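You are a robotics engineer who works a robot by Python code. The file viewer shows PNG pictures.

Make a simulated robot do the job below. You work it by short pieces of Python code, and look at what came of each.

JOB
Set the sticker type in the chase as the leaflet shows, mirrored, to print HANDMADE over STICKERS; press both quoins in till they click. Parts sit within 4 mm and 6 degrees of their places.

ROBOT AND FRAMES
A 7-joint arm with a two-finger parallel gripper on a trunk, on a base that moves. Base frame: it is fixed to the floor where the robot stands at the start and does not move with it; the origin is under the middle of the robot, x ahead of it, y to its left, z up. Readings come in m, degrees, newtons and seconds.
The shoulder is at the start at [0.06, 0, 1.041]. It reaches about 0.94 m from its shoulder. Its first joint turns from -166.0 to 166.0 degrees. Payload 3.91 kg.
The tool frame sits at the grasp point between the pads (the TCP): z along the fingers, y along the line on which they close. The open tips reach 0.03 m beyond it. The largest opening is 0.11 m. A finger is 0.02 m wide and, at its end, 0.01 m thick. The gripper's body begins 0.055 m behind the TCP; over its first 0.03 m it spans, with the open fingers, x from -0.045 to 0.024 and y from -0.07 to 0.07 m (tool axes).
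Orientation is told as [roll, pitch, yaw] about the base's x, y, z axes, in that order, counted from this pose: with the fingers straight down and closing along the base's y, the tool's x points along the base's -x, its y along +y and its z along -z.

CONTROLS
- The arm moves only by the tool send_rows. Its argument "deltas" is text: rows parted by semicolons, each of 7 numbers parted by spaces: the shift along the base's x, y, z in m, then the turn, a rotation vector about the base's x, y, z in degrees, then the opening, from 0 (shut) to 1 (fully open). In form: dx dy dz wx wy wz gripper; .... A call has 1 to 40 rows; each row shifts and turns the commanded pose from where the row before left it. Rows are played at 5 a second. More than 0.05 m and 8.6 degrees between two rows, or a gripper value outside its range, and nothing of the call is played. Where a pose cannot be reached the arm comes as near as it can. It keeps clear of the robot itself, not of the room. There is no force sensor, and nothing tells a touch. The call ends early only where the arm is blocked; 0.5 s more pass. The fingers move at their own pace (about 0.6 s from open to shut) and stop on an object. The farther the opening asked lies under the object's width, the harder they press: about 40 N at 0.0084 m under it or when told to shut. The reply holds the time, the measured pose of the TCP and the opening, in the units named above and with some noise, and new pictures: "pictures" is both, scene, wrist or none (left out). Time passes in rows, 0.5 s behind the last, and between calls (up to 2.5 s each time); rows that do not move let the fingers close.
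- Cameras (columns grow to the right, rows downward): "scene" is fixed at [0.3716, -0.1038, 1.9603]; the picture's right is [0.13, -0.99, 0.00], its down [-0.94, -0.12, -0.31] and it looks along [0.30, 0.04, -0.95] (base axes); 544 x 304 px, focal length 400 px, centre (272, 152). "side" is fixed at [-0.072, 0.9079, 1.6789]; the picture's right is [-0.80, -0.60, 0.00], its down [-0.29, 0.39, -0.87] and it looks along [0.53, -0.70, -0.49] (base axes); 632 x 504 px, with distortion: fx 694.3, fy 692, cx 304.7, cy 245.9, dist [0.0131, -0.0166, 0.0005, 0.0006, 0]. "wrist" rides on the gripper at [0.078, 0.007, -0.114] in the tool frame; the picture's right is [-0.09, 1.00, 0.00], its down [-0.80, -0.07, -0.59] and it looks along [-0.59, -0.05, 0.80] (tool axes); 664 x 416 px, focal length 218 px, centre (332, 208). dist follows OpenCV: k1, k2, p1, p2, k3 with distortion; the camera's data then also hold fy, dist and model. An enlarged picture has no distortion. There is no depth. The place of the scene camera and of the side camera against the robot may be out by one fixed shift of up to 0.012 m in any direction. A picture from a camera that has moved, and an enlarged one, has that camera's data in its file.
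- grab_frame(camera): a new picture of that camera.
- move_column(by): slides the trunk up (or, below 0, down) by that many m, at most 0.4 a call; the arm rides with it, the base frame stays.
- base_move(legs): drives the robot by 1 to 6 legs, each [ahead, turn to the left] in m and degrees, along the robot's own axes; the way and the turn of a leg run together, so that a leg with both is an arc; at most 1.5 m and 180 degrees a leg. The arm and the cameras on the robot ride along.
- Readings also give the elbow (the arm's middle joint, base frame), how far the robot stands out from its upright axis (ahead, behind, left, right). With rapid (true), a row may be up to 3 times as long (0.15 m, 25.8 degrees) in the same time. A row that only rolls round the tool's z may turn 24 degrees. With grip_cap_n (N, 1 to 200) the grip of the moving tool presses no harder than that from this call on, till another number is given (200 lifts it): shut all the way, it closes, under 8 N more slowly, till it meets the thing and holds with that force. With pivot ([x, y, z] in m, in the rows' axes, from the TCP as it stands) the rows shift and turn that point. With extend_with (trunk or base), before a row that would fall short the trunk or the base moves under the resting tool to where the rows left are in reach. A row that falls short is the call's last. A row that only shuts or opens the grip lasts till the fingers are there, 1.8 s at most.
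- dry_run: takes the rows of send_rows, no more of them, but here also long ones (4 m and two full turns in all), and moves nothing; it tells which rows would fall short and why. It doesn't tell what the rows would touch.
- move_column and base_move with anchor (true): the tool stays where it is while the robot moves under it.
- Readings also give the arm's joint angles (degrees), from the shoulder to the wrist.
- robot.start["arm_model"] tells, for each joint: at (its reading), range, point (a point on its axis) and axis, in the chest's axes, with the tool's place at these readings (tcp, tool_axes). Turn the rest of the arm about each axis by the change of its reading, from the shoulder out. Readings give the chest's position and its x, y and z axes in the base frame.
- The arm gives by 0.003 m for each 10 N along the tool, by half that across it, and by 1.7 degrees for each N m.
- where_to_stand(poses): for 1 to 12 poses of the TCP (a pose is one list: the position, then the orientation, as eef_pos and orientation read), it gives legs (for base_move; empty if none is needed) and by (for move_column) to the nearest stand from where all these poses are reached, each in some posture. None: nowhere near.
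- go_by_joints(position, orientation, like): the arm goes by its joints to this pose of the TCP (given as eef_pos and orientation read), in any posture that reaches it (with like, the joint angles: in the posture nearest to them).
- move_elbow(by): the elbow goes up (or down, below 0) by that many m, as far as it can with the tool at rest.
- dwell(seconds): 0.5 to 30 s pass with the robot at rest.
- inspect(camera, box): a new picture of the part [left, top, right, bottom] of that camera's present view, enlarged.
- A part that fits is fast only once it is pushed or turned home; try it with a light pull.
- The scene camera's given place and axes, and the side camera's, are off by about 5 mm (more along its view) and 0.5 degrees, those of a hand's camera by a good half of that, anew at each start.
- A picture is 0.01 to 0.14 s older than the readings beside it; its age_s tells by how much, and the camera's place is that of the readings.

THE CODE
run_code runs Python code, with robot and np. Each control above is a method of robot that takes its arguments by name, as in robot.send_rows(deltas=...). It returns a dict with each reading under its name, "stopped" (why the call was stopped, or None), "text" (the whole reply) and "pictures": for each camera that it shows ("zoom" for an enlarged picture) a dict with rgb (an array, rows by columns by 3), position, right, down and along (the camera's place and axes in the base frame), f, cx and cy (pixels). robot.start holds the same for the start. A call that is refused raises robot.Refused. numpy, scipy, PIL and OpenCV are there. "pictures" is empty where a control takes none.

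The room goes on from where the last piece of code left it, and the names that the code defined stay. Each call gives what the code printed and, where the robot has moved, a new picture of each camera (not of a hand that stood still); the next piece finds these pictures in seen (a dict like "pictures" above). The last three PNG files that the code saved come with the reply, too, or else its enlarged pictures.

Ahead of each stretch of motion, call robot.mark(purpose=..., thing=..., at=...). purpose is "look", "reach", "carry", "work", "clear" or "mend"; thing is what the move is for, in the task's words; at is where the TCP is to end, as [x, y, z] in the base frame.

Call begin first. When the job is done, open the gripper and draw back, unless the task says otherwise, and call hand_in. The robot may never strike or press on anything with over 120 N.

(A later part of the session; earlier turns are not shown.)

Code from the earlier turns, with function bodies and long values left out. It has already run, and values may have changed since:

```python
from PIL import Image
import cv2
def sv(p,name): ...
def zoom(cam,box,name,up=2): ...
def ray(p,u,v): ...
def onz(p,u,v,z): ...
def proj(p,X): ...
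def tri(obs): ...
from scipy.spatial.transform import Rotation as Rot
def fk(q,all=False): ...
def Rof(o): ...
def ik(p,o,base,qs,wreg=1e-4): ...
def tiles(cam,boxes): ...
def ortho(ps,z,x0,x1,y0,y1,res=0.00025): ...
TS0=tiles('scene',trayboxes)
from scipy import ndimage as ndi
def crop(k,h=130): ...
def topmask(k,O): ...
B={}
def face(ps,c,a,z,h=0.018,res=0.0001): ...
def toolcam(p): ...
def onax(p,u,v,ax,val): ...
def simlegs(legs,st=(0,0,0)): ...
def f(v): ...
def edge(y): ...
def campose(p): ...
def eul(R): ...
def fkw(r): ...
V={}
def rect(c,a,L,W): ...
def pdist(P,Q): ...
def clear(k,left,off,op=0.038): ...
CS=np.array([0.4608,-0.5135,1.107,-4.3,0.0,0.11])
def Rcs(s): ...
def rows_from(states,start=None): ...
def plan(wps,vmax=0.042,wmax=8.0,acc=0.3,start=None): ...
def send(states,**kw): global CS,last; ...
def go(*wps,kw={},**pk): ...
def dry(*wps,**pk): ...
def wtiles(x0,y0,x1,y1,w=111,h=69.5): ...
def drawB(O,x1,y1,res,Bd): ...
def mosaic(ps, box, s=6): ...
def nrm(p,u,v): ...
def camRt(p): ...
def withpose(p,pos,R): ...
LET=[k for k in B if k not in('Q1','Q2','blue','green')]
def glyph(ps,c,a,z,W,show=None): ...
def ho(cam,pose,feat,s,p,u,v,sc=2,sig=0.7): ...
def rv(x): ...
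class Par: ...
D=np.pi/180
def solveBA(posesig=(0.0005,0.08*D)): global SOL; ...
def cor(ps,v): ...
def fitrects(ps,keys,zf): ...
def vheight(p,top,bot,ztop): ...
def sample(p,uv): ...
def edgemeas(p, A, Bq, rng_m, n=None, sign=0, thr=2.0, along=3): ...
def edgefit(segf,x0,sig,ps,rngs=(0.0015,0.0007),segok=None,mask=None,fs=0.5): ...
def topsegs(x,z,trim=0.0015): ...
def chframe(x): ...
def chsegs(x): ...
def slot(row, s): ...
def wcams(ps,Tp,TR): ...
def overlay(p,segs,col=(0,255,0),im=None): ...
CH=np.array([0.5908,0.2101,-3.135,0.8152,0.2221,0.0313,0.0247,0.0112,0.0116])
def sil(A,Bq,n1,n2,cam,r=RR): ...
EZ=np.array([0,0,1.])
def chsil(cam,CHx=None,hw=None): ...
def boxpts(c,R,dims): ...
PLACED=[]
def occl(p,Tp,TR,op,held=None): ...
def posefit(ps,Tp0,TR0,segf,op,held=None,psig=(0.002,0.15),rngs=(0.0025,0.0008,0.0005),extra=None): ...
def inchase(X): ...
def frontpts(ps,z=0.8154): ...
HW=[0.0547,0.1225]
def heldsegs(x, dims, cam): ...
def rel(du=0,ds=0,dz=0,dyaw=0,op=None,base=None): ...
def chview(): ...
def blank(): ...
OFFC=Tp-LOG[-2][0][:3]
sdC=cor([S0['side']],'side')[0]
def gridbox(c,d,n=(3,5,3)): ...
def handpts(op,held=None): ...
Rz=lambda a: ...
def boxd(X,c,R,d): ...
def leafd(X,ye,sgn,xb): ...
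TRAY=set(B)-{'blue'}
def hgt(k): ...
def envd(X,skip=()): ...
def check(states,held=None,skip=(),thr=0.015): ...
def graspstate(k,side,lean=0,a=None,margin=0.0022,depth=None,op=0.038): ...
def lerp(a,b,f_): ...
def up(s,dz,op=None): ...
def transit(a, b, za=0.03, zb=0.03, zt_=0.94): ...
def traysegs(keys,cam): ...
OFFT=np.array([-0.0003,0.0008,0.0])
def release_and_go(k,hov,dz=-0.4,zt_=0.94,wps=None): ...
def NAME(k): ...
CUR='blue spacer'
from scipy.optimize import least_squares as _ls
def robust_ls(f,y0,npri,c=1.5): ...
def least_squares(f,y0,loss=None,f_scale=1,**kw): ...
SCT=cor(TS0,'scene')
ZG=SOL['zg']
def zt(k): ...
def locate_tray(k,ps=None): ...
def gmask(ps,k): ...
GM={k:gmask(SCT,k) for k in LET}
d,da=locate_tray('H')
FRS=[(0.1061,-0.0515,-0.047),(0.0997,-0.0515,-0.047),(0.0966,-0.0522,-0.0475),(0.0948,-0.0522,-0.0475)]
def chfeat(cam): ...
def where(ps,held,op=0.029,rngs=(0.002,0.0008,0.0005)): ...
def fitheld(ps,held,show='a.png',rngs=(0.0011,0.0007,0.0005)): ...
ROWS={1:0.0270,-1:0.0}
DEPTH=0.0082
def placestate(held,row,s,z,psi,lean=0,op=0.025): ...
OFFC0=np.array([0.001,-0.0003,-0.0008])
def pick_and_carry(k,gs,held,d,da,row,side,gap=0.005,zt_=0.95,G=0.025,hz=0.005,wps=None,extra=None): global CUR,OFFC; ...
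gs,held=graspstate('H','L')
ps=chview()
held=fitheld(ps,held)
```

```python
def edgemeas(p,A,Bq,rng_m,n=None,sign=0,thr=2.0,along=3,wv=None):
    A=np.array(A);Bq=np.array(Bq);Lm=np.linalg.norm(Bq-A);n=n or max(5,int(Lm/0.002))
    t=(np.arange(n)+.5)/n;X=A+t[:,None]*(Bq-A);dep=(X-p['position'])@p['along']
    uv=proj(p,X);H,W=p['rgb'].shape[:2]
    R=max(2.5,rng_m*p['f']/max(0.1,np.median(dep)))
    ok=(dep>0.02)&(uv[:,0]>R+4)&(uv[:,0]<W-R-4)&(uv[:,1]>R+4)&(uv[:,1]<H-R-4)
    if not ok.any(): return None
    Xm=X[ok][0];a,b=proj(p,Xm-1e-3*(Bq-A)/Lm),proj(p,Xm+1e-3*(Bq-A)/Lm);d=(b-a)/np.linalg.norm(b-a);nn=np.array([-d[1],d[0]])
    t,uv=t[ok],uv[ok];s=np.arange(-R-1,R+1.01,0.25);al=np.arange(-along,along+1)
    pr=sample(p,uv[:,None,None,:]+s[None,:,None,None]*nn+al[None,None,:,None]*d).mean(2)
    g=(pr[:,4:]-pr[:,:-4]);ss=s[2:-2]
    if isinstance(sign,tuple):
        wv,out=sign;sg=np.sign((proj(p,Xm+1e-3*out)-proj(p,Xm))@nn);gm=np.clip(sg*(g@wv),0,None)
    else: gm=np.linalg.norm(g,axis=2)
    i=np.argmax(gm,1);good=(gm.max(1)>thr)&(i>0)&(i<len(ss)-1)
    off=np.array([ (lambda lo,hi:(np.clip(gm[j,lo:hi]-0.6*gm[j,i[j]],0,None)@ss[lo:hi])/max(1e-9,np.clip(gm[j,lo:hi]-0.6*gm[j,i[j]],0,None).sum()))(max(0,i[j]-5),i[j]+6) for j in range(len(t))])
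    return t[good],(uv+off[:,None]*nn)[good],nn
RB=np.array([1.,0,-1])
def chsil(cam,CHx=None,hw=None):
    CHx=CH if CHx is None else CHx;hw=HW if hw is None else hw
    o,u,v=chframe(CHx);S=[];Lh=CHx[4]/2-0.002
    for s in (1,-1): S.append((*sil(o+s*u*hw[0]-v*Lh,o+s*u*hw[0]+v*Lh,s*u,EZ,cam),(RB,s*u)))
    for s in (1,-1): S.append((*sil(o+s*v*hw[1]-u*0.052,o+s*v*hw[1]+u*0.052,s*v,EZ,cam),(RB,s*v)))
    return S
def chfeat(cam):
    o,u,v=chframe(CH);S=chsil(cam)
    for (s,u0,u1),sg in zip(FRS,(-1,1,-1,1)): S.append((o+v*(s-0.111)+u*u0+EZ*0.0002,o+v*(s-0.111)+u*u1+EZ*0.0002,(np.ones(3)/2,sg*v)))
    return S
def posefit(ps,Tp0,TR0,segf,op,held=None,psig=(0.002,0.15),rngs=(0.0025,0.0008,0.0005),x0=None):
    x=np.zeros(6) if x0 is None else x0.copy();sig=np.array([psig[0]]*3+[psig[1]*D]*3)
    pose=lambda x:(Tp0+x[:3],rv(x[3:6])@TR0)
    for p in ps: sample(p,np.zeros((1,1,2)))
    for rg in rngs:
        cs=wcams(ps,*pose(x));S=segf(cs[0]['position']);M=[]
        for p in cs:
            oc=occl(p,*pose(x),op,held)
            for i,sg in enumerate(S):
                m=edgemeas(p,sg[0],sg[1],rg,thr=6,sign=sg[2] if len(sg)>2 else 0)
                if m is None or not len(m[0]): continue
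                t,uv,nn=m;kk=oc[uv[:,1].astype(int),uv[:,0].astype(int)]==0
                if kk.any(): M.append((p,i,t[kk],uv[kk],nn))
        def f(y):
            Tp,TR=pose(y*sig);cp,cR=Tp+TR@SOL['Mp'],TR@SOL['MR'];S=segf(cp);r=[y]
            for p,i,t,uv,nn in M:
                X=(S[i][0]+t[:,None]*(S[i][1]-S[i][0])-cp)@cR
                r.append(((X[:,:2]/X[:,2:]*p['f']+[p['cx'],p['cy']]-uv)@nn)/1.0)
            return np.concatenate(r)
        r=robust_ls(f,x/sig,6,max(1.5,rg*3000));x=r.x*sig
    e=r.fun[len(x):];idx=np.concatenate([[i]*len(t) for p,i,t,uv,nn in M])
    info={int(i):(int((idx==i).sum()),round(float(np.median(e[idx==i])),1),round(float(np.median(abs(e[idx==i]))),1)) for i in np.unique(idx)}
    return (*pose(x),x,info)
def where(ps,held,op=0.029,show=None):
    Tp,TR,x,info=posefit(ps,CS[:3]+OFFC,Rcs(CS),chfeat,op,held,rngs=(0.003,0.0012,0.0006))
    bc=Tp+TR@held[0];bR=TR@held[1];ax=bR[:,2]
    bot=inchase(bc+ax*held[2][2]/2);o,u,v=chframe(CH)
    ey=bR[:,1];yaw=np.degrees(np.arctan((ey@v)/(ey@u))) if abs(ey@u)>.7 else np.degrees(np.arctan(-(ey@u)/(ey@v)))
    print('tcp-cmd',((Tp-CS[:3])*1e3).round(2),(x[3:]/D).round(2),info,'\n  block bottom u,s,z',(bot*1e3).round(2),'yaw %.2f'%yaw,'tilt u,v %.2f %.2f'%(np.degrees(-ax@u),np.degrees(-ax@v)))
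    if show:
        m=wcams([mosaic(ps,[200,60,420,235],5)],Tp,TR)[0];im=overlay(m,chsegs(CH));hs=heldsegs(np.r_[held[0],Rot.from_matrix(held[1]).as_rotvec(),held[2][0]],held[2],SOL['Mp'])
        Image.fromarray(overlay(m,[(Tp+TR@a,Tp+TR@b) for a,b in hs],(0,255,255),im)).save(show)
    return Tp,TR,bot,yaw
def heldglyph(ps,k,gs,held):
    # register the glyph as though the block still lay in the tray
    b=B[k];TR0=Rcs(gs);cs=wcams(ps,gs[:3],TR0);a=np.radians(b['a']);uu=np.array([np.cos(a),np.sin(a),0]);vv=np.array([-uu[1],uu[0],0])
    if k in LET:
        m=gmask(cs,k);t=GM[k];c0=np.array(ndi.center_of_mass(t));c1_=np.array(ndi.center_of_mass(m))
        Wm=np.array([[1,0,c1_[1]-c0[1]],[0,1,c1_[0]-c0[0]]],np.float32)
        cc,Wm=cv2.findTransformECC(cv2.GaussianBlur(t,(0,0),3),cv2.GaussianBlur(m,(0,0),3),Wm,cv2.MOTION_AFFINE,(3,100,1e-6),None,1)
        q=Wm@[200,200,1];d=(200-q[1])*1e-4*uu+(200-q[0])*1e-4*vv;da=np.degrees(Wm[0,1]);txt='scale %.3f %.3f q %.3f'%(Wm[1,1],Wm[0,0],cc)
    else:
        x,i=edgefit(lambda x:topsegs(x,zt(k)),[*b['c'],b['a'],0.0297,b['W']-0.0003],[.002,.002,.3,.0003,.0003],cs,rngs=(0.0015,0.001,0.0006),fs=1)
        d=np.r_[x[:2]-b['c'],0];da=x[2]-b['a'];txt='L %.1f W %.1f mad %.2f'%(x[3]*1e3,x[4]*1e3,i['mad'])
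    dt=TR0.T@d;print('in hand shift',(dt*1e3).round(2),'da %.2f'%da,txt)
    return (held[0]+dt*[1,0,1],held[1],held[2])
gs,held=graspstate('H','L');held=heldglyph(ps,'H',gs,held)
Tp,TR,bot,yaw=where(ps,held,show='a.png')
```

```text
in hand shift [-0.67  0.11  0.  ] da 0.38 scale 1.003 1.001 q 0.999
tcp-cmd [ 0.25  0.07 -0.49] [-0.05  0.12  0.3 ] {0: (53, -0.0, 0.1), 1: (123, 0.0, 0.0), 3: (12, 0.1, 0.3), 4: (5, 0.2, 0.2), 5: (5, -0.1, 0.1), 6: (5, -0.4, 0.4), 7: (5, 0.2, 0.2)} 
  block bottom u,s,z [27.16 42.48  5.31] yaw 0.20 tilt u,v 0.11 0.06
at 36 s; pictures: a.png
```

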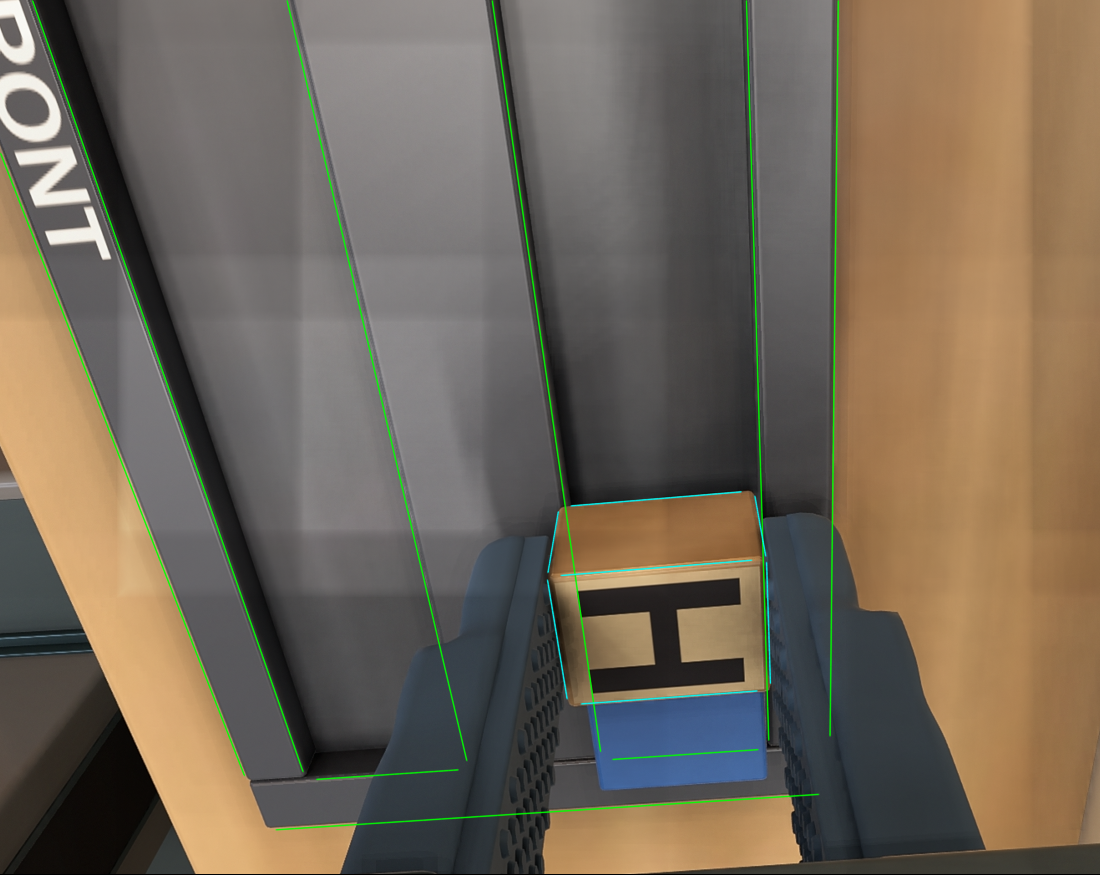

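```python
def remeasure(held,show=None):
    global OFFC
    ps=chview();Tp,TR,bot,yaw=where(ps,held,op=last['opening'],show=show);OFFC=Tp-CS[:3];return ps,Tp,TR,bot*1e3,yaw
def align(held,row,bot,yaw,starget=None,tol=0.27,maxit=3):
    for it in range(maxit):
        du=row*28.0-bot[0]
        if abs(du)<tol and bot[2]<3.0 and abs(yaw)<0.6 and (starget is None or abs(starget-bot[1])<0.35): break
        dz=-max(0,bot[2]-1.6) if it==0 else -max(0,min(0.6,bot[2]-0.8));ds=0 if starget is None else starget-bot[1]
        dy=-yaw if abs(yaw)>0.3 else 0
        send([rel(du*0.8,ds*0.8,dz*0.6,dy),rel(du,ds,dz,dy)])
        ps,Tp,TR,bot,yaw=remeasure(held)
    return bot,yaw
def insert(held,row,bot,push=0.5):
    du=float(np.clip(row*28.0-bot[0],-0.4,0.4));dz=-(bot[2]+DEPTH*1e3-0.5);ds=(ROWS[row]+held[2][0]/2)*1e3-bot[1]-push
    mid=[rel(du,ds*f_,dz) for f_ in np.linspace(0,1,max(2,int(abs(ds)/4)+1)+1)[1:]]
    send([rel(du*.5,0,-bot[2]-1.0),rel(du,0,dz*0.75),rel(du,ds*0.12,dz)]+mid)
bot,yaw=align(held,1,bot*1e3,yaw)
assert abs(bot[0]-28)<0.4
insert(held,1,bot)
ps=chview();h2=heldglyph(ps,'H',gs,graspstate('H','L')[1]);ps,Tp,TR,bot,yaw=remeasure(h2,'a.png')
def sideview(name='b.png',dx=0):
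    uv=proj(sdC,CS[:3]-[0,0,0.03]);return zoom('side',[uv[0]-52+dx,uv[1]-45,uv[0]+53+dx,uv[1]+39],name,1.5)
sideview();
```

```text
n 2 t 36.8 stop None cmd [  0.6154   0.143    0.8603 -93.2255   0.       0.025 ] 
  cam-cmd mm [-1.    1.71 -0.74] deg [-0.02  0.12  0.21] eef-cmd [0.2 1.5 1.5] open 0.0293 q [-57.6, 36.9, -2.5, 105.9, 2.8, 37.3, 142.0] chest z 1.0395
tcp-cmd [-0.53  0.43 -0.31] [-0.05  0.12  0.31] {0: (51, 0.0, 0.1), 1: (118, 0.0, 0.0), 3: (12, 0.1, 0.2), 4: (5, 0.2, 0.2), 5: (5, -0.1, 0.1), 6: (5, -0.4, 0.4), 7: (5, 0.2, 0.2)} 
  block bottom u,s,z [27.2  42.8   1.78] yaw 0.21 tilt u,v 0.12 0.06
n 2 t 37.3 stop None cmd [  0.6162   0.1429   0.8597 -93.2255   0.       0.025 ] 
  cam-cmd mm [ 0.87 -0.18  0.41] deg [0.03 0.17 0.26] eef-cmd [ 1.  -0.3  1.5] open 0.0293 q [-57.5, 36.9, -2.5, 105.9, 2.8, 37.3, 141.8] chest z 1.0395
tcp-cmd [-0.12 -0.13  0.21] [-0.05  0.09  0.33] {0: (51, 0.0, 0.2), 1: (117, 0.0, 0.0), 3: (12, 0.2, 0.2), 4: (5, 0.2, 0.2), 5: (5, -0.1, 0.1), 6: (5, -0.4, 0.4), 7: (5, 0.2, 0.2)} 
  block bottom u,s,z [28.47 42.27  1.7 ] yaw 0.23 tilt u,v 0.09 0.05
n 2 t 38.0 stop None cmd [  0.6157   0.143    0.8591 -93.2255   0.       0.025 ] 
  cam-cmd mm [-0.22  1.28 -1.18] deg [-0.04  0.28  0.22] eef-cmd [-1.6  1.8  0.1] open 0.0293 q [-57.6, 37.0, -2.5, 106.0, 2.9, 37.1, 141.9] chest z 1.0395
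tcp-cmd [-0.58 -0.09 -0.52] [-0.07  0.11  0.32] {0: (51, -0.0, 0.1), 1: (118, 0.0, 0.0), 3: (14, 0.2, 0.2), 4: (5, 0.2, 0.2), 5: (5, -0.1, 0.1), 6: (5, -0.4, 0.4), 7: (5, 0.2, 0.2)} 
  block bottom u,s,z [27.51 42.26  0.37] yaw 0.22 tilt u,v 0.11 0.08
Traceback (most recent call last):
  File "code45", line 19, in <module>
    assert abs(bot[0]-28)<0.4
           ^^^^^^^^^^^^^^^^^^
AssertionError
at 38 s; pictures: scene, wrist, side, 311_zoom.png, 312_zoom.png, 313_zoom.png
```

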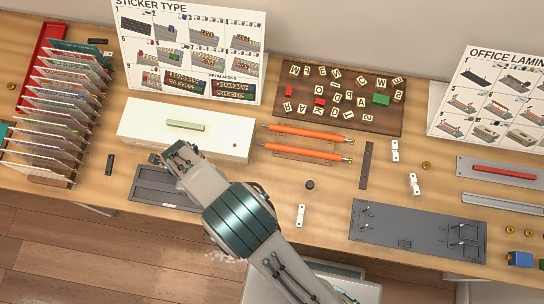

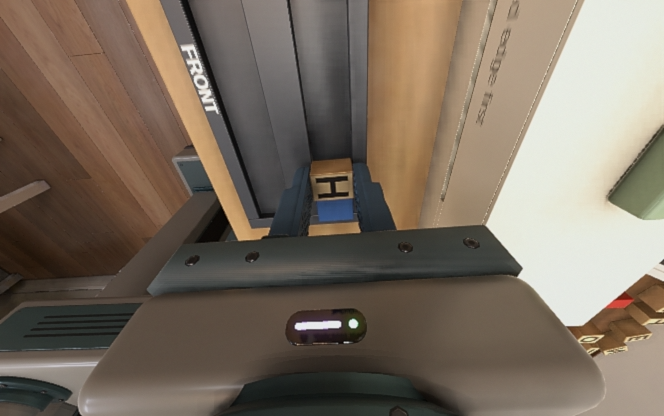

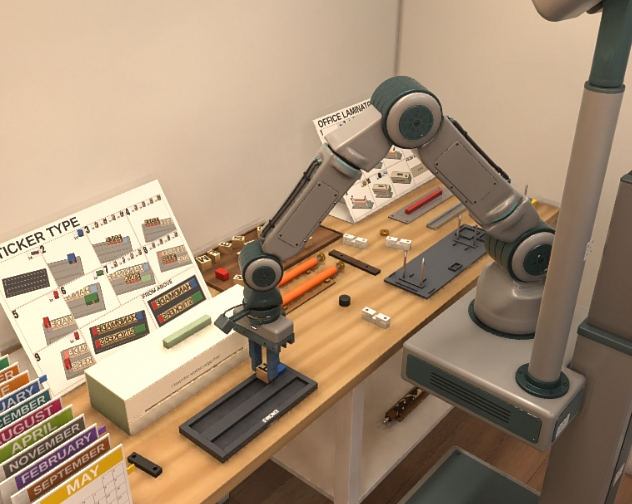

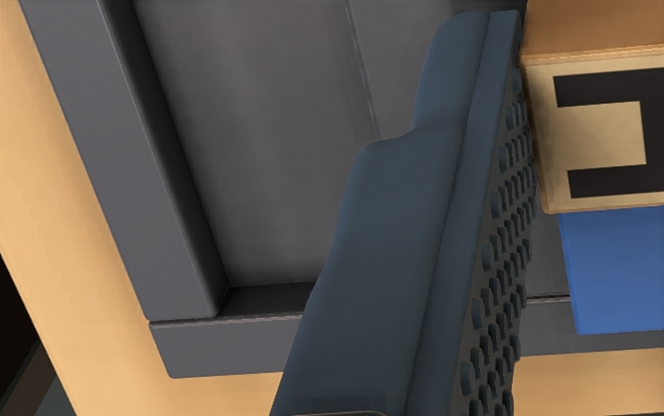

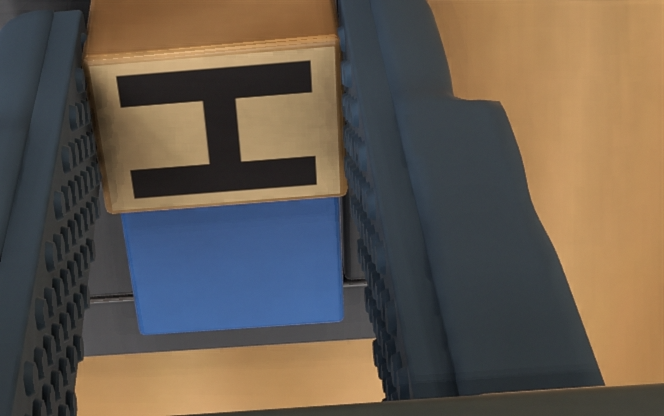

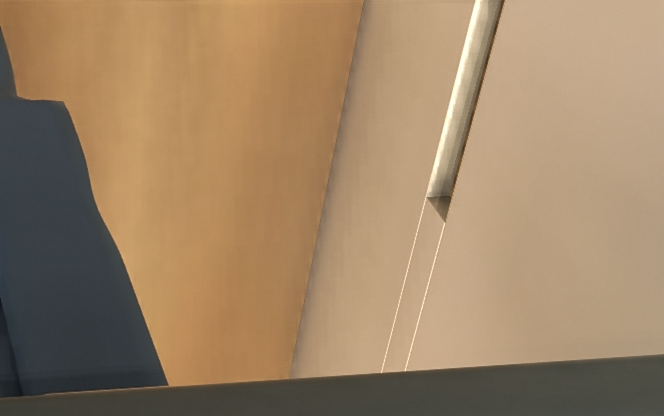

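```python
def dip(held,row,bot,yaw,du=None,ds=0,zto=-2.2):
    du=row*28.0-bot[0] if du is None else du;dy=-yaw if abs(yaw)>0.25 else 0
    rows=[rel(du,ds,-(bot[2]-1.2),dy)] if bot[2]>2.5 else []
    send(rows+[rel(du,ds,-(bot[2]+0.4),dy),rel(du,ds,zto-bot[2],dy)])
    ps,Tp,TR,bot,yaw=remeasure(held)
    for it in range(2):
        if bot[2]<-1.0: break
        du=row*28.0-bot[0];du=np.sign(du)*max(abs(du)*1.2,0.6);print('on the rail, easing over',du)
        send([rel(du*0.5),rel(du)]);ps,Tp,TR,bot,yaw=remeasure(held)
    return bot,yaw
def seat(held,row,bot,push=0.6):
    du=float(np.clip(row*28.0-bot[0],-0.5,0.5))*0.7;dz=-(bot[2]+DEPTH*1e3-0.6);ds=(ROWS[row]+held[2][0]/2)*1e3-bot[1]-push
    mid=[rel(du,ds*f_,dz) for f_ in np.linspace(0,1,max(2,int(abs(ds)/4)+1)+1)[1:]]
    send([rel(du,ds*0.1,dz*0.8)]+mid)
def sideview(name='b.png',dx=0):
    uv=proj(sdC,CS[:3]-[0,0,0.03]);return zoom('side',[uv[0]-52+dx,uv[1]-45,uv[0]+53+dx,uv[1]+39],name,1.5)
bot,yaw=dip(held,1,bot,yaw,du=0.25)
assert bot[2]<-1
seat(held,1,bot)
ps=chview();h2=heldglyph(ps,'H',gs,graspstate('H','L')[1]);ps,Tp,TR,bot,yaw=remeasure(h2,'a.png')
sideview();
```

```text
n 2 t 38.8 stop None cmd [  0.616    0.1429   0.8565 -93.2255   0.       0.025 ] 
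  cam-cmd mm [-1.05  0.66  0.53] deg [0.09 0.35 0.21] eef-cmd [0.5 0.1 0.6] open 0.0293 q [-57.5, 37.3, -2.5, 106.0, 2.9, 36.9, 141.7] chest z 1.0395
tcp-cmd [-0.08 -0.42 -0.76] [-0.1   0.11  0.33] {0: (51, -0.0, 0.1), 1: (113, 0.0, 0.0), 3: (13, 0.2, 0.2), 4: (5, 0.2, 0.2), 5: (5, -0.1, 0.1), 6: (5, -0.4, 0.4), 7: (5, 0.2, 0.2)} 
  block bottom u,s,z [28.29 41.94 -2.44] yaw 0.23 tilt u,v 0.10 0.11
n 3 t 39.7 stop None cmd [  0.6155   0.1383   0.8514 -93.2255   0.       0.025 ] 
  cam-cmd mm [-0.77  1.19  0.75] deg [0.08 0.12 0.24] eef-cmd [0.5 0.7 0.7] open 0.0293 q [-57.2, 37.4, -2.5, 106.8, 3.0, 35.7, 141.4] chest z 1.0395
in hand shift [-0.67  0.11  0.  ] da 0.37 scale 1.003 1.001 q 0.999
tcp-cmd [ 0.08  0.4  -0.22] [0.05 0.09 0.31] {0: (48, 0.0, 0.1), 1: (101, 0.0, 0.0), 3: (15, 0.2, 0.2), 4: (5, 0.2, 0.2), 5: (5, -0.1, 0.1), 6: (5, -0.4, 0.4), 7: (5, 0.2, 0.2)} 
  block bottom u,s,z [28.21 38.2  -7.07] yaw 0.21 tilt u,v 0.09 -0.05
at 40 s; pictures: scene, wrist, side, a.png, b.png
```

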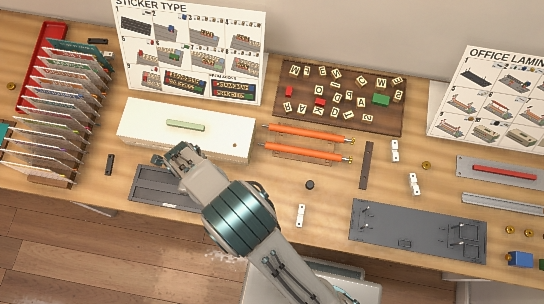

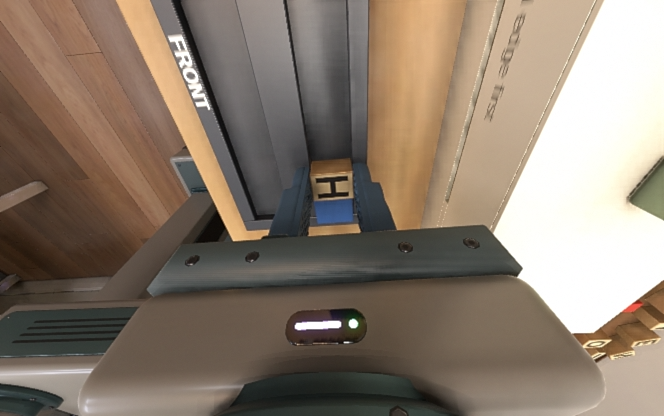

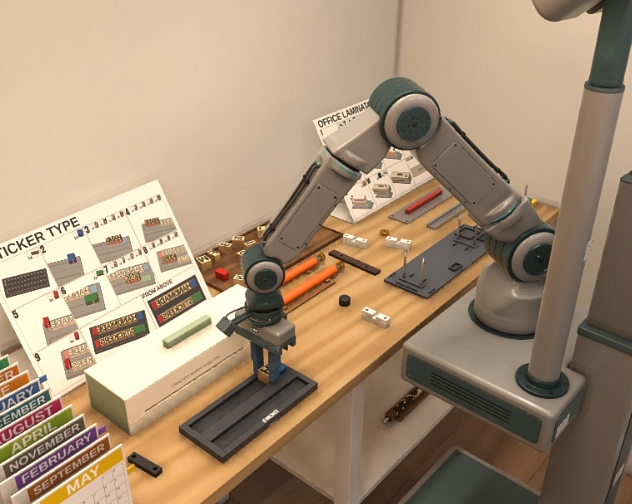

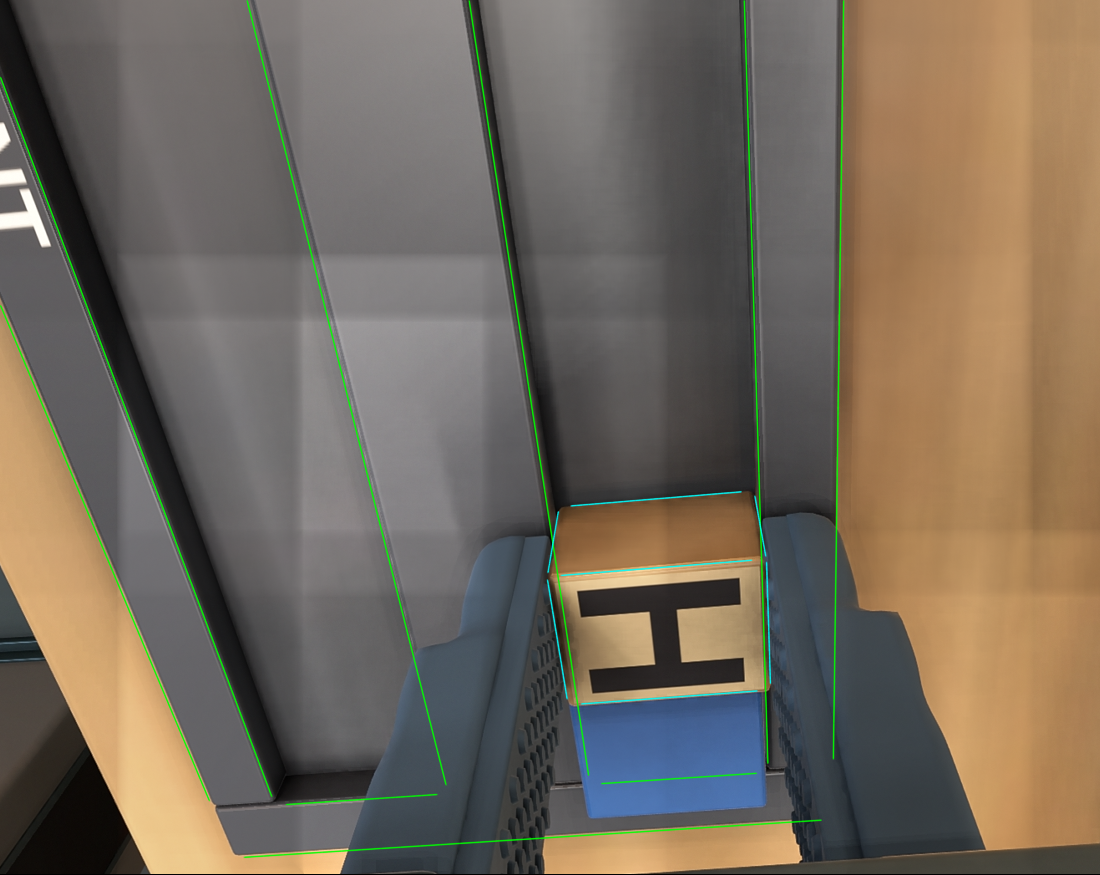

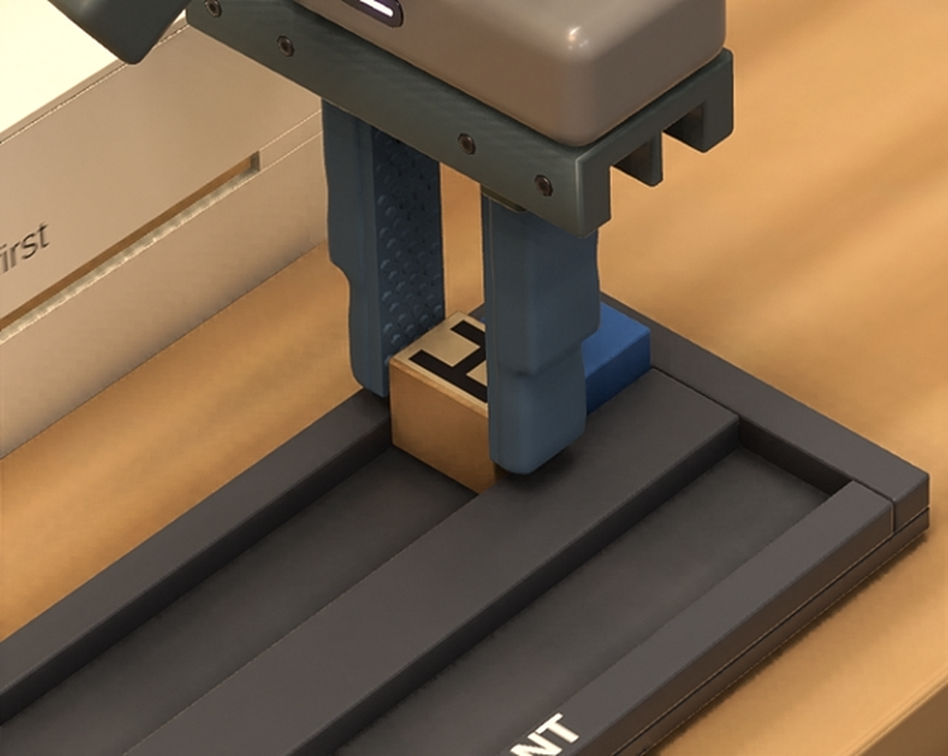

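```python
SET=[]
def record(k,row,bot,held):
    W=held[2][0];s=bot[1]*1e-3;ROWS[row]=s+W/2;SET.append((k,row,s))
    PLACED.append((np.r_[slot(row,s)[:2],CH[3]-DEPTH+held[2][2]/2],Rz(CH[2]),np.array([0.03,W,held[2][2]])));print('row',row,'ends at %.2f'%(ROWS[row]*1e3))
record('H',1,bot,h2)
gs,held=graspstate('A1','L');release_and_go('A1',up(gs,0.02),dz=-0.7,zt_=0.936)
d,da=locate_tray('A1')
src=np.float32([(44,566),(902,80),(1106,523)])
# rectify the FROM ABOVE panel from the stored wrist tile
t=V['b1']['tiles'][4]['rgb'];src=np.float32([(449,1125-832),(89,1158-832),(21,1016-832),(365,982-832)])
Hm=cv2.getPerspectiveTransform(src,np.float32([(0,0),(1225,0),(1225,547),(0,547)]))
im=cv2.warpPerspective(t,Hm,(1225,547),flags=cv2.INTER_CUBIC)
for s in range(0,230,10): cv2.line(im,(int(1225-57.5-s*5),255),(int(1225-57.5-s*5),290),(255,255,255),1)
Image.fromarray(im).save('b.png')
```

```text
row 1 ends at 49.07
clear mm {'chase': 5.0, 'A1': 10.3, 'S2': 14.1}
n 1 t 40.4 stop None cmd [  0.6155   0.1383   0.8507 -93.2255   0.       0.036 ] 
  cam-cmd mm [ 0.93  1.21 -1.11] deg [ 0.09  0.29 -0.24] eef-cmd [ 0.5  0.9 -0.4] open 0.0358 q [-57.3, 37.6, -2.6, 106.8, 3.2, 35.6, 141.7] chest z 1.0395
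n 19 t 44.7 stop None cmd [  0.9275  -0.3061   0.8681 -85.002    0.       0.038 ] 
  cam-cmd mm [-0.02 -0.01  0.87] deg [-0.2   0.04  0.12] eef-cmd [ 0.5 -0.1  2.2] open 0.0376 q [-2.0, 51.5, -5.3, 74.2, 4.9, 54.4, 76.3] chest z 1.0396
A1 seen off by [-0.21  2.67  0.  ] da -0.04 scale 0.998 q 0.999
at 45 s; pictures: scene, wrist, side, a.png, b.png
```

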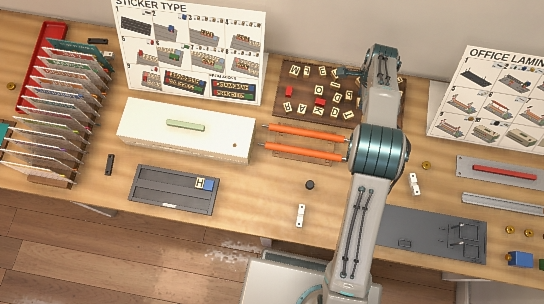

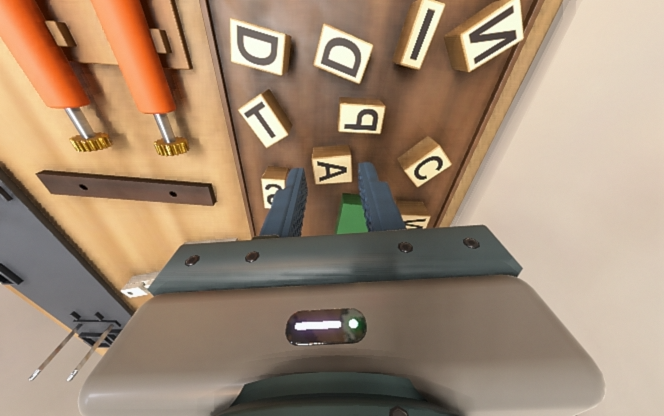

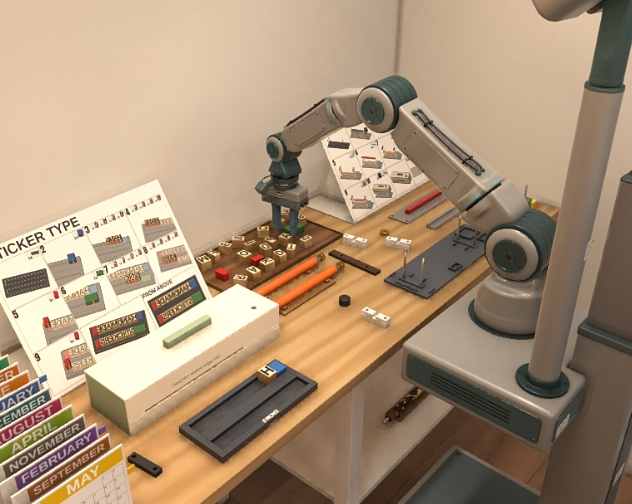

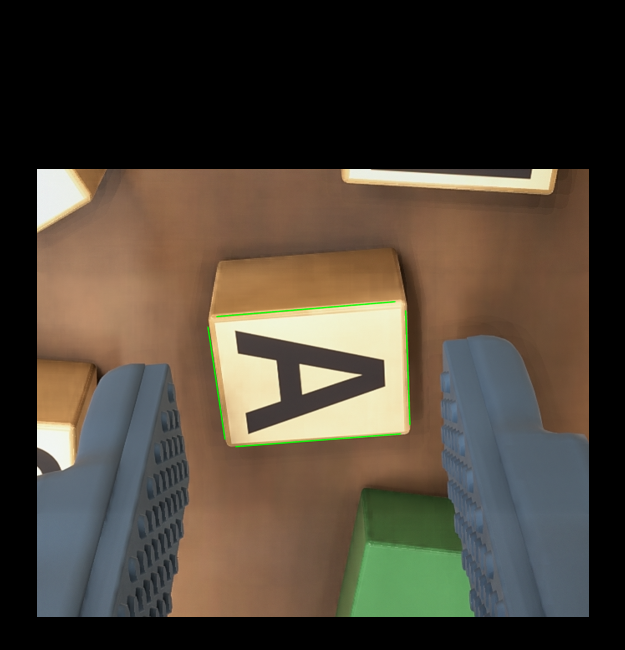

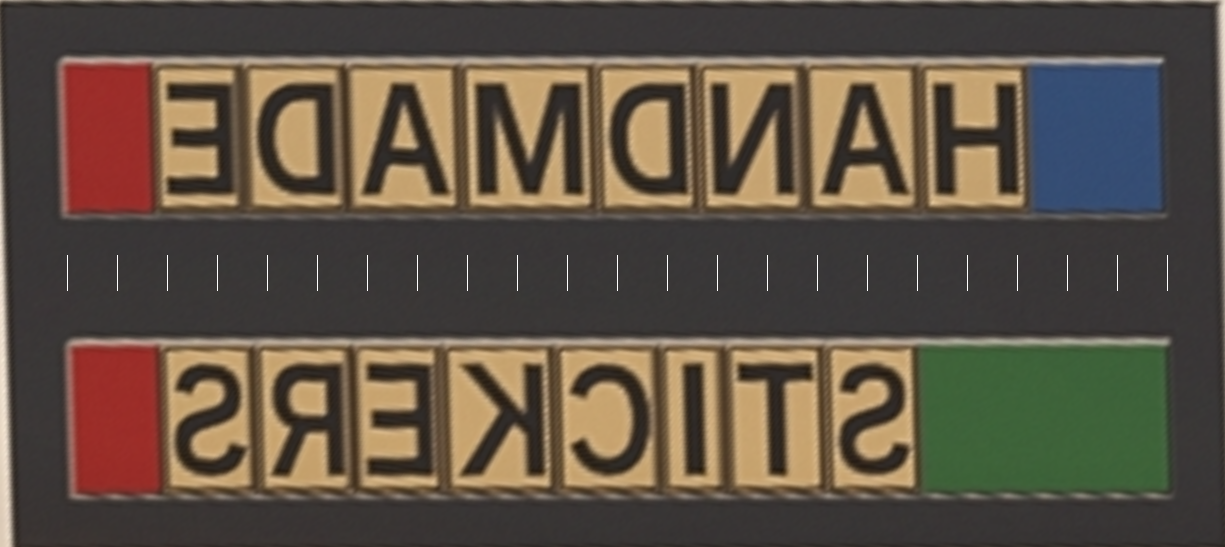

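```python
OFFC0=np.array([0.0002,-0.0001,-0.0005])
def hover_measure(k,gs,held0):
    global held,bot,yaw,ps,Tp,TR,OFFC
    ps=chview();held=heldglyph(ps,k,gs,held0);Tp,TR,bot,yaw=where(ps,held,show='a.png');bot=bot*1e3;OFFC=Tp-CS[:3]
def set_in(k,gs,held0,row,push=0.6):
    global held,bot,yaw,ps,Tp,TR
    gap=bot[1]-(ROWS[row]+held[2][0]/2)*1e3
    assert abs(bot[0]-row*28)<3 and gap>1.5 and 1<bot[2]<9,(bot,gap)
    bot,yaw=dip(held,row,bot,yaw)
    assert bot[2]<-1
    seat(held,row,bot,push)
    ps=chview();held=heldglyph(ps,k,gs,held0);ps,Tp,TR,bot,yaw=remeasure(held,'a.png');sideview()
    print('gap to the row %.2f'%(bot[1]-(ROWS[row]+held[2][0]/2)*1e3))
k='A1';gs,held0=graspstate(k,'L')
pick_and_carry(k,gs,held0,d,da,1,'L');hover_measure(k,gs,held0);set_in(k,gs,held0,1)
```

```text
clear mm {}
n 7 t 46.4 stop None cmd [  0.9276  -0.3042   0.8481 -85.0459   0.       0.025 ] 
  cam-cmd mm [0.5  0.72 0.4 ] deg [-0.3  -0.03  0.15] eef-cmd [0.6 0.  1.9] open 0.029 q [-2.2, 53.3, -5.3, 74.5, 5.1, 52.3, 76.4] chest z 1.0396
clear mm {'chase': 5.5, 'P': 14.4}
n 22 t 51.2 stop None cmd [  0.6165   0.1649   0.8637 -93.2255   0.       0.025 ] 
  cam-cmd mm [-0.24  1.66  1.22] deg [-0.09 -0.02 -0.14] eef-cmd [0.8 1.7 0.7] open 0.029 q [-59.4, 38.5, -3.0, 101.9, 3.0, 39.5, 143.8] chest z 1.0397
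in hand shift [-1.35 -0.12  0.  ] da -0.06 scale 1.006 1.000 q 0.999
tcp-cmd [ 0.13  1.23 -0.89] [-0.02 -0.   -0.06] {0: (53, 0.0, 0.1), 1: (140, 0.0, 0.0), 4: (5, 0.6, 0.6), 5: (7, -0.2, 0.2), 6: (7, -0.1, 0.1), 7: (8, 0.2, 0.3)} 
  block bottom u,s,z [27.85 65.43  4.61] yaw -0.16 tilt u,v -0.01 0.02
n 3 t 52.0 stop None cmd [  0.6167   0.1648   0.8569 -93.2255   0.       0.025 ] 
  cam-cmd mm [ 0.13  0.51 -0.7 ] deg [-0.06  0.03 -0.12] eef-cmd [ 0.4 -0.1  0.6] open 0.029 q [-59.3, 39.1, -3.0, 102.1, 3.0, 38.8, 143.6] chest z 1.0397
tcp-cmd [ 0.34  0.22 -0.45] [-0.06 -0.   -0.05] {0: (50, -0.0, 0.1), 1: (131, 0.0, 0.0), 4: (5, 0.5, 0.5), 5: (5, -0.3, 0.3), 6: (5, -0.2, 0.2), 7: (5, 0.1, 0.1)} 
  block bottom u,s,z [28.27 64.4  -1.76] yaw -0.15 tilt u,v -0.00 0.06
n 3 t 53.0 stop None cmd [  0.6162   0.1603   0.851  -93.2255   0.       0.025 ] 
  cam-cmd mm [-0.88  0.42 -0.11] deg [ 0.04 -0.06 -0.08] eef-cmd [-0.4  1.9 -0.2] open 0.029 q [-59.1, 39.3, -3.0, 103.1, 3.1, 37.5, 143.2] chest z 1.0398
in hand shift [-1.35 -0.11  0.  ] da -0.05 scale 1.006 0.999 q 0.999
tcp-cmd [ 0.16  0.81 -0.89] [ 0.02 -0.01  0.01] {0: (48, -0.0, 0.1), 1: (116, 0.0, 0.0), 4: (5, 0.3, 0.3), 5: (5, -0.2, 0.2), 6: (5, -0.3, 0.3), 7: (5, 0.1, 0.1)} 
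  block bottom u,s,z [27.88 60.51 -8.04] yaw -0.09 tilt u,v -0.01 -0.02
gap to the row 0.04
at 53 s; pictures: scene, wrist, side, a.png, b.png
```

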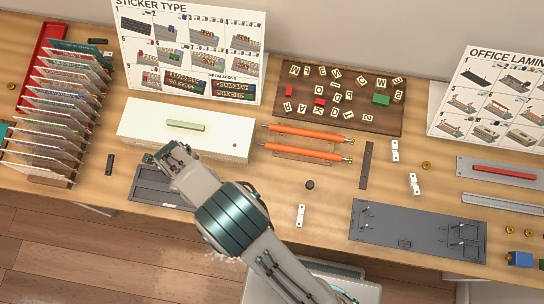

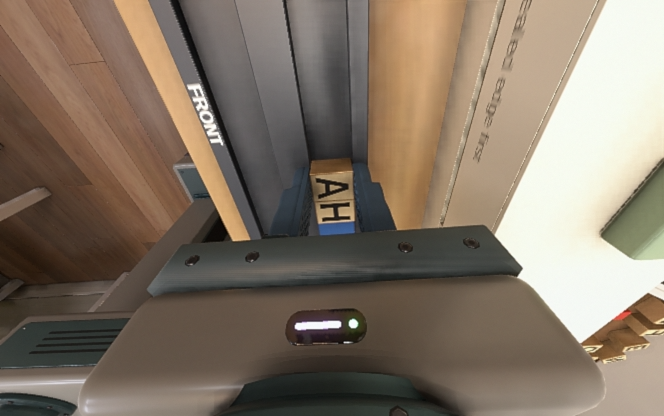

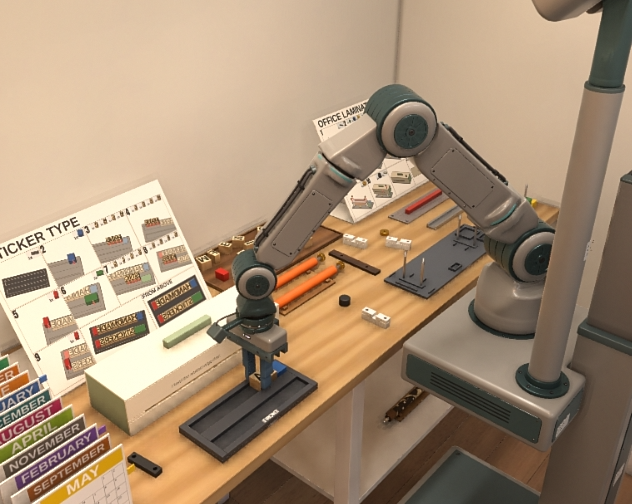

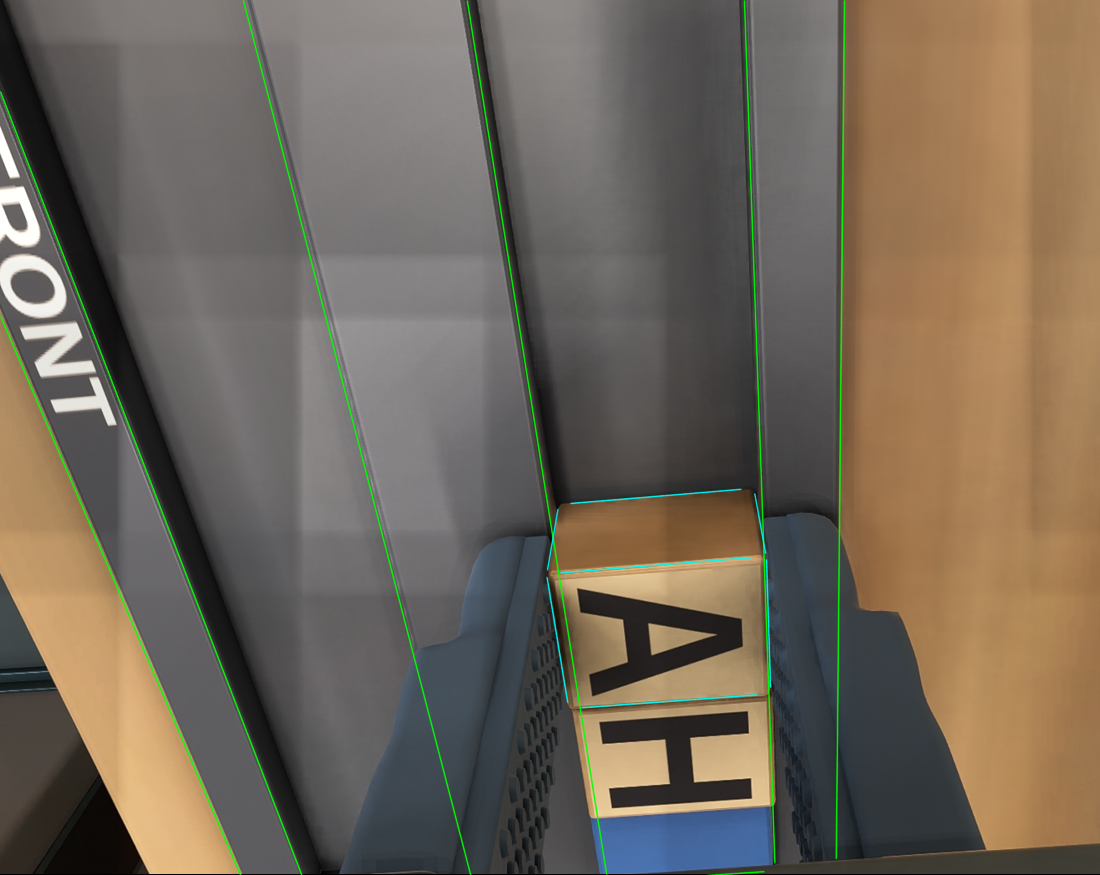

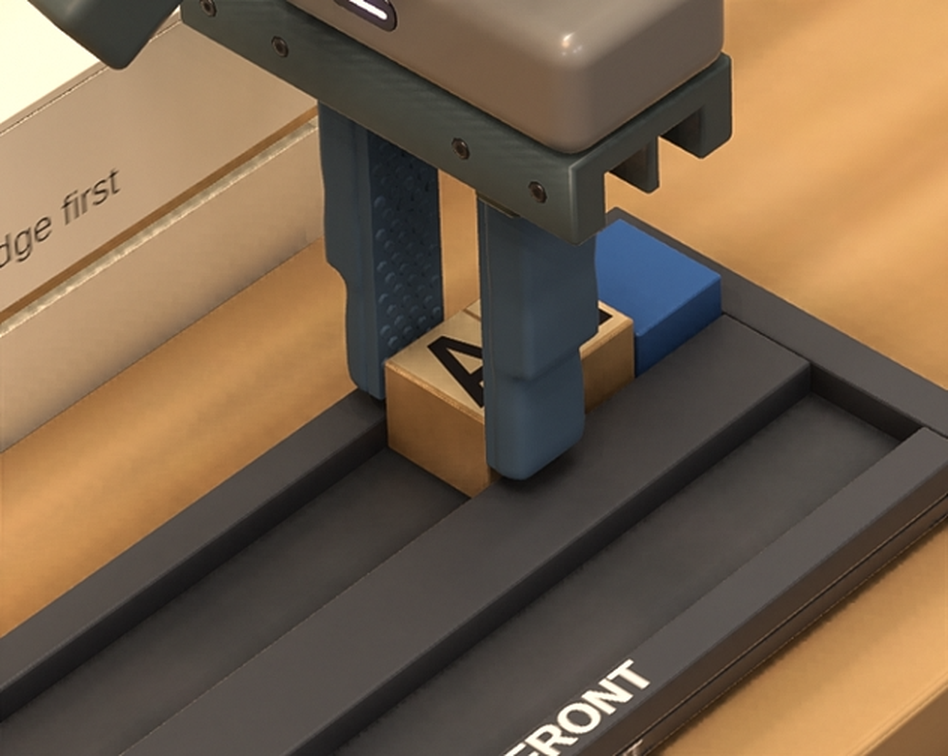

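```python
record('A1',1,bot,held)
def gclear(k,side,lean,a=None,depth=0.0115,op=0.038,margin=0.0028):
    gs,h=graspstate(k,side,lean,a=a,depth=depth,op=op,margin=margin);best={}
    for dz in (0,0.005,0.01):
        for n,d_ in envd(up(gs,dz)[:3]+handpts(gs[5])@Rcs(gs).T,(k,)).items():best[n]=min(best.get(n,9),d_)
    print(k,side,lean,gs[:4],{n:round(d_*1e3,1) for n,d_ in best.items() if d_<0.02},(h[0]*1e3).round(1))
for ln in (0,15,20,25):
    gclear('N','L',ln);gclear('M','L',ln);gclear('C','R',ln);gclear('E2','R',ln);gclear('E1','R',ln)
gclear('S1','L',0);gclear('S1','R',0);gclear('R','R',0);gclear('D1','L',0);gclear('Q1','L',0,a=177.2);gclear('Q1','R',0,a=-2.8)
```

```text
row 1 ends at 71.91
N L 0 [  1.0152  -0.2227   0.8471 -56.7054] {'wall': -4.1, 'I': 3.4, 'E1': 12.3} [-2.1 -0.  30. ]
M L 0 [ 1.0115 -0.0938  0.8471 74.8601] {'wall': 6.2, 'F': 14.2} [ 0.  0. 30.]
C R 0 [  1.0032  -0.3062   0.8471 -46.7209] {'wall': 6.2, 'W': 17.5} [ 2.4  0.  30. ]
E2 R 0 [ 1.0194 -0.4131  0.8471 32.5193] {'wall': -15.1, 'W': 2.6} [ 3.9 -0.  30. ]
E1 R 0 [  1.0216  -0.184    0.8471 -73.1622] {'wall': -9.9, 'N': 15.9, 'I': 13.8} [ 3.9  0.  30. ]
N L 15 [  1.0111  -0.2165   0.8487 -56.7054] {'wall': 9.2, 'I': 2.0, 'E1': 10.5} [-1.  -0.  32.9]
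M L 15 [ 1.0095 -0.1013  0.8487 74.8601] {'wall': 10.9, 'F': 12.1} [ 0.7  0.  32.5]
C R 15 [  0.9997  -0.3025   0.8487 -46.7209] {'W': 15.9} [ 5.6  0.  31.2]
E2 R 15 [ 1.0151 -0.4158  0.8487 32.5193] {'wall': 4.6, 'S1': 19.9, 'W': 1.2} [ 7.1 -0.  30.8]
E1 R 15 [  1.0202  -0.1792   0.8487 -73.1622] {'wall': -3.0, 'N': 13.6, 'I': 13.0} [ 7.1  0.  30.8]
N L 20 [  1.0099  -0.2146   0.8487 -56.7054] {'wall': 13.6, 'I': 1.8, 'E1': 10.0} [-0.2 -0.  33.7]
M L 20 [ 1.0088 -0.1037  0.8487 74.8601] {'wall': 12.5, 'F': 11.1} [ 1.2  0.  33.2]
C R 20 [  0.9986  -0.3013   0.8487 -46.7209] {'W': 15.5} [ 6.8 -0.  31.2]
E2 R 20 [ 1.0137 -0.4167  0.8487 32.5193] {'wall': 10.1, 'leaf2': 18.2, 'S1': 19.2, 'W': 0.9} [ 8.2 -0.  30.6]
E1 R 20 [  1.0197  -0.1776   0.8487 -73.1622] {'wall': -0.7, 'N': 13.1, 'I': 12.9} [ 8.2  0.  30.7]
N L 25 [  1.0088  -0.2129   0.8485 -56.7054] {'wall': 17.9, 'I': 1.7, 'E1': 8.9} [ 0.8  0.  34.3]
M L 25 [ 1.0082 -0.106   0.8485 74.8601] {'wall': 14.1, 'F': 9.8} [ 1.8  0.  33.8]
C R 25 [  0.9975  -0.3001   0.8485 -46.7209] {'W': 15.1} [ 7.9 -0.  31. ]
E2 R 25 [ 1.0124 -0.4176  0.8485 32.5193] {'wall': 11.3, 'leaf2': 12.1, 'S1': 18.5, 'W': 0.6} [ 9.4 -0.  30.3]
E1 R 25 [  1.0192  -0.1761   0.8485 -73.1622] {'wall': 1.6, 'leaf': 15.7, 'N': 12.6, 'I': 12.8} [ 9.3  0.  30.3]
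S1 L 0 [ 0.9665 -0.4233  0.8471 77.3538] {'leaf2': -9.3, 'E2': 9.7, 'green': 14.4} [-3.3  0.  30. ]
S1 R 0 [   0.9665   -0.4233    0.8471 -102.6462] {'E2': 9.7, 'green': 14.4} [ 3.3 -0.  30. ]
R R 0 [  0.8842  -0.0885   0.8471 -66.617 ] {'A2': 10.6, 'Q1': 10.6} [ 3. -0. 30.]
D1 L 0 [   0.9341   -0.2308    0.8471 -108.8283] {'D2': 3.7, 'Q2': 14.4, 'I': 3.7, 'P': 10.4} [-2.6  0.  30. ]
Q1 L 0 [ 0.9404 -0.087   0.843  87.2   ] {'R': 11.2} [-3.7 -0.  28. ]
Q1 R 0 [ 0.9407 -0.0796  0.843  87.2   ] {'R': 10.6} [ 3.7  0.  28. ]
at 53 s; pictures: none, as the robot has not moved
```

```python
def soft(st): return st[:-1]+[lerp(st[-2],st[-1],0.8),st[-1]]
def transit(a,b,za=0.03,zb=0.03,zt_=0.94,back=0.0):
    A=up(a,za);Bb=up(b,zb);W=[A]
    for f_,fy in((0.2,0.17),(0.5,0.52),(0.8,0.87)):
        m=lerp(a,b,fy);m[:2]=lerp(a[:2],b[:2],f_);m[2]=zt_ if f_==0.5 else zt_-0.008;m[5]=b[5];W.append(m)
    return W+[Bb,b]
def release_and_go(k,hov,dz=-0.4,zt_=0.938,wps=None,op=0.036,minc=0.003):
    r1=rel(0,0,dz,op=op)
    W=wps(r1,hov) if wps else transit(r1,hov,zt_=zt_,zb=0.02)
    st=soft(plan(W,start=r1,acc=0.22));b=check([r1]+st)
    assert min(v for n,v in b.items() if n!='chase')>minc,b
    robot.mark(purpose='clear',thing=CUR,at=list(map(float,r1[:3])));send([r1])
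    robot.mark(purpose='reach',thing=NAME(k),at=list(map(float,hov[:3]-[0,0,0.02])))
    while st: send(st[:40]);st=st[40:]
OFFT=np.array([-0.0002,0.0002,0.0])
k='N';gs,held0=graspstate(k,'L',15,depth=0.0115,op=0.036,margin=0.0028)
print(robot.dry_run(deltas=rows_from(plan(transit(CS,up(gs,0.02))+[gs])))['text'])
release_and_go(k,up(gs,0.02),dz=0)
d,da=locate_tray(k);sideview();
```

```text
every row is in reach
clear mm {'wall': 9.2, 'lam': 13.2, 'chase': 5.3, 'N': 9.0, 'I': 9.7}
n 1 t 53.6 stop None cmd [  0.6162   0.1603   0.851  -93.2255   0.       0.036 ] 
  cam-cmd mm [ 0.17  0.98 -0.85] deg [ 0.13 -0.11  0.04] eef-cmd [ 0.7  0.5 -0.1] open 0.0359 q [-59.0, 39.3, -2.9, 103.3, 3.2, 37.3, 143.1] chest z 1.0397
n 21 t 58.1 stop None cmd [  1.0111  -0.2165   0.8687 -56.7054  15.       0.036 ] 
  cam-cmd mm [-1.   -0.24 -0.42] deg [ 0.09 -0.07 -0.36] eef-cmd [-0.6 -0.6  1.1] open 0.0359 q [-12.5, 61.7, -4.3, 54.6, -11.2, 57.5, 68.9] chest z 1.0395
N seen off by [-0.07  0.74  0.  ] da 0.38 scale 1.003 q 0.999
at 58 s; pictures: scene, wrist, side, a.png, b.png
```

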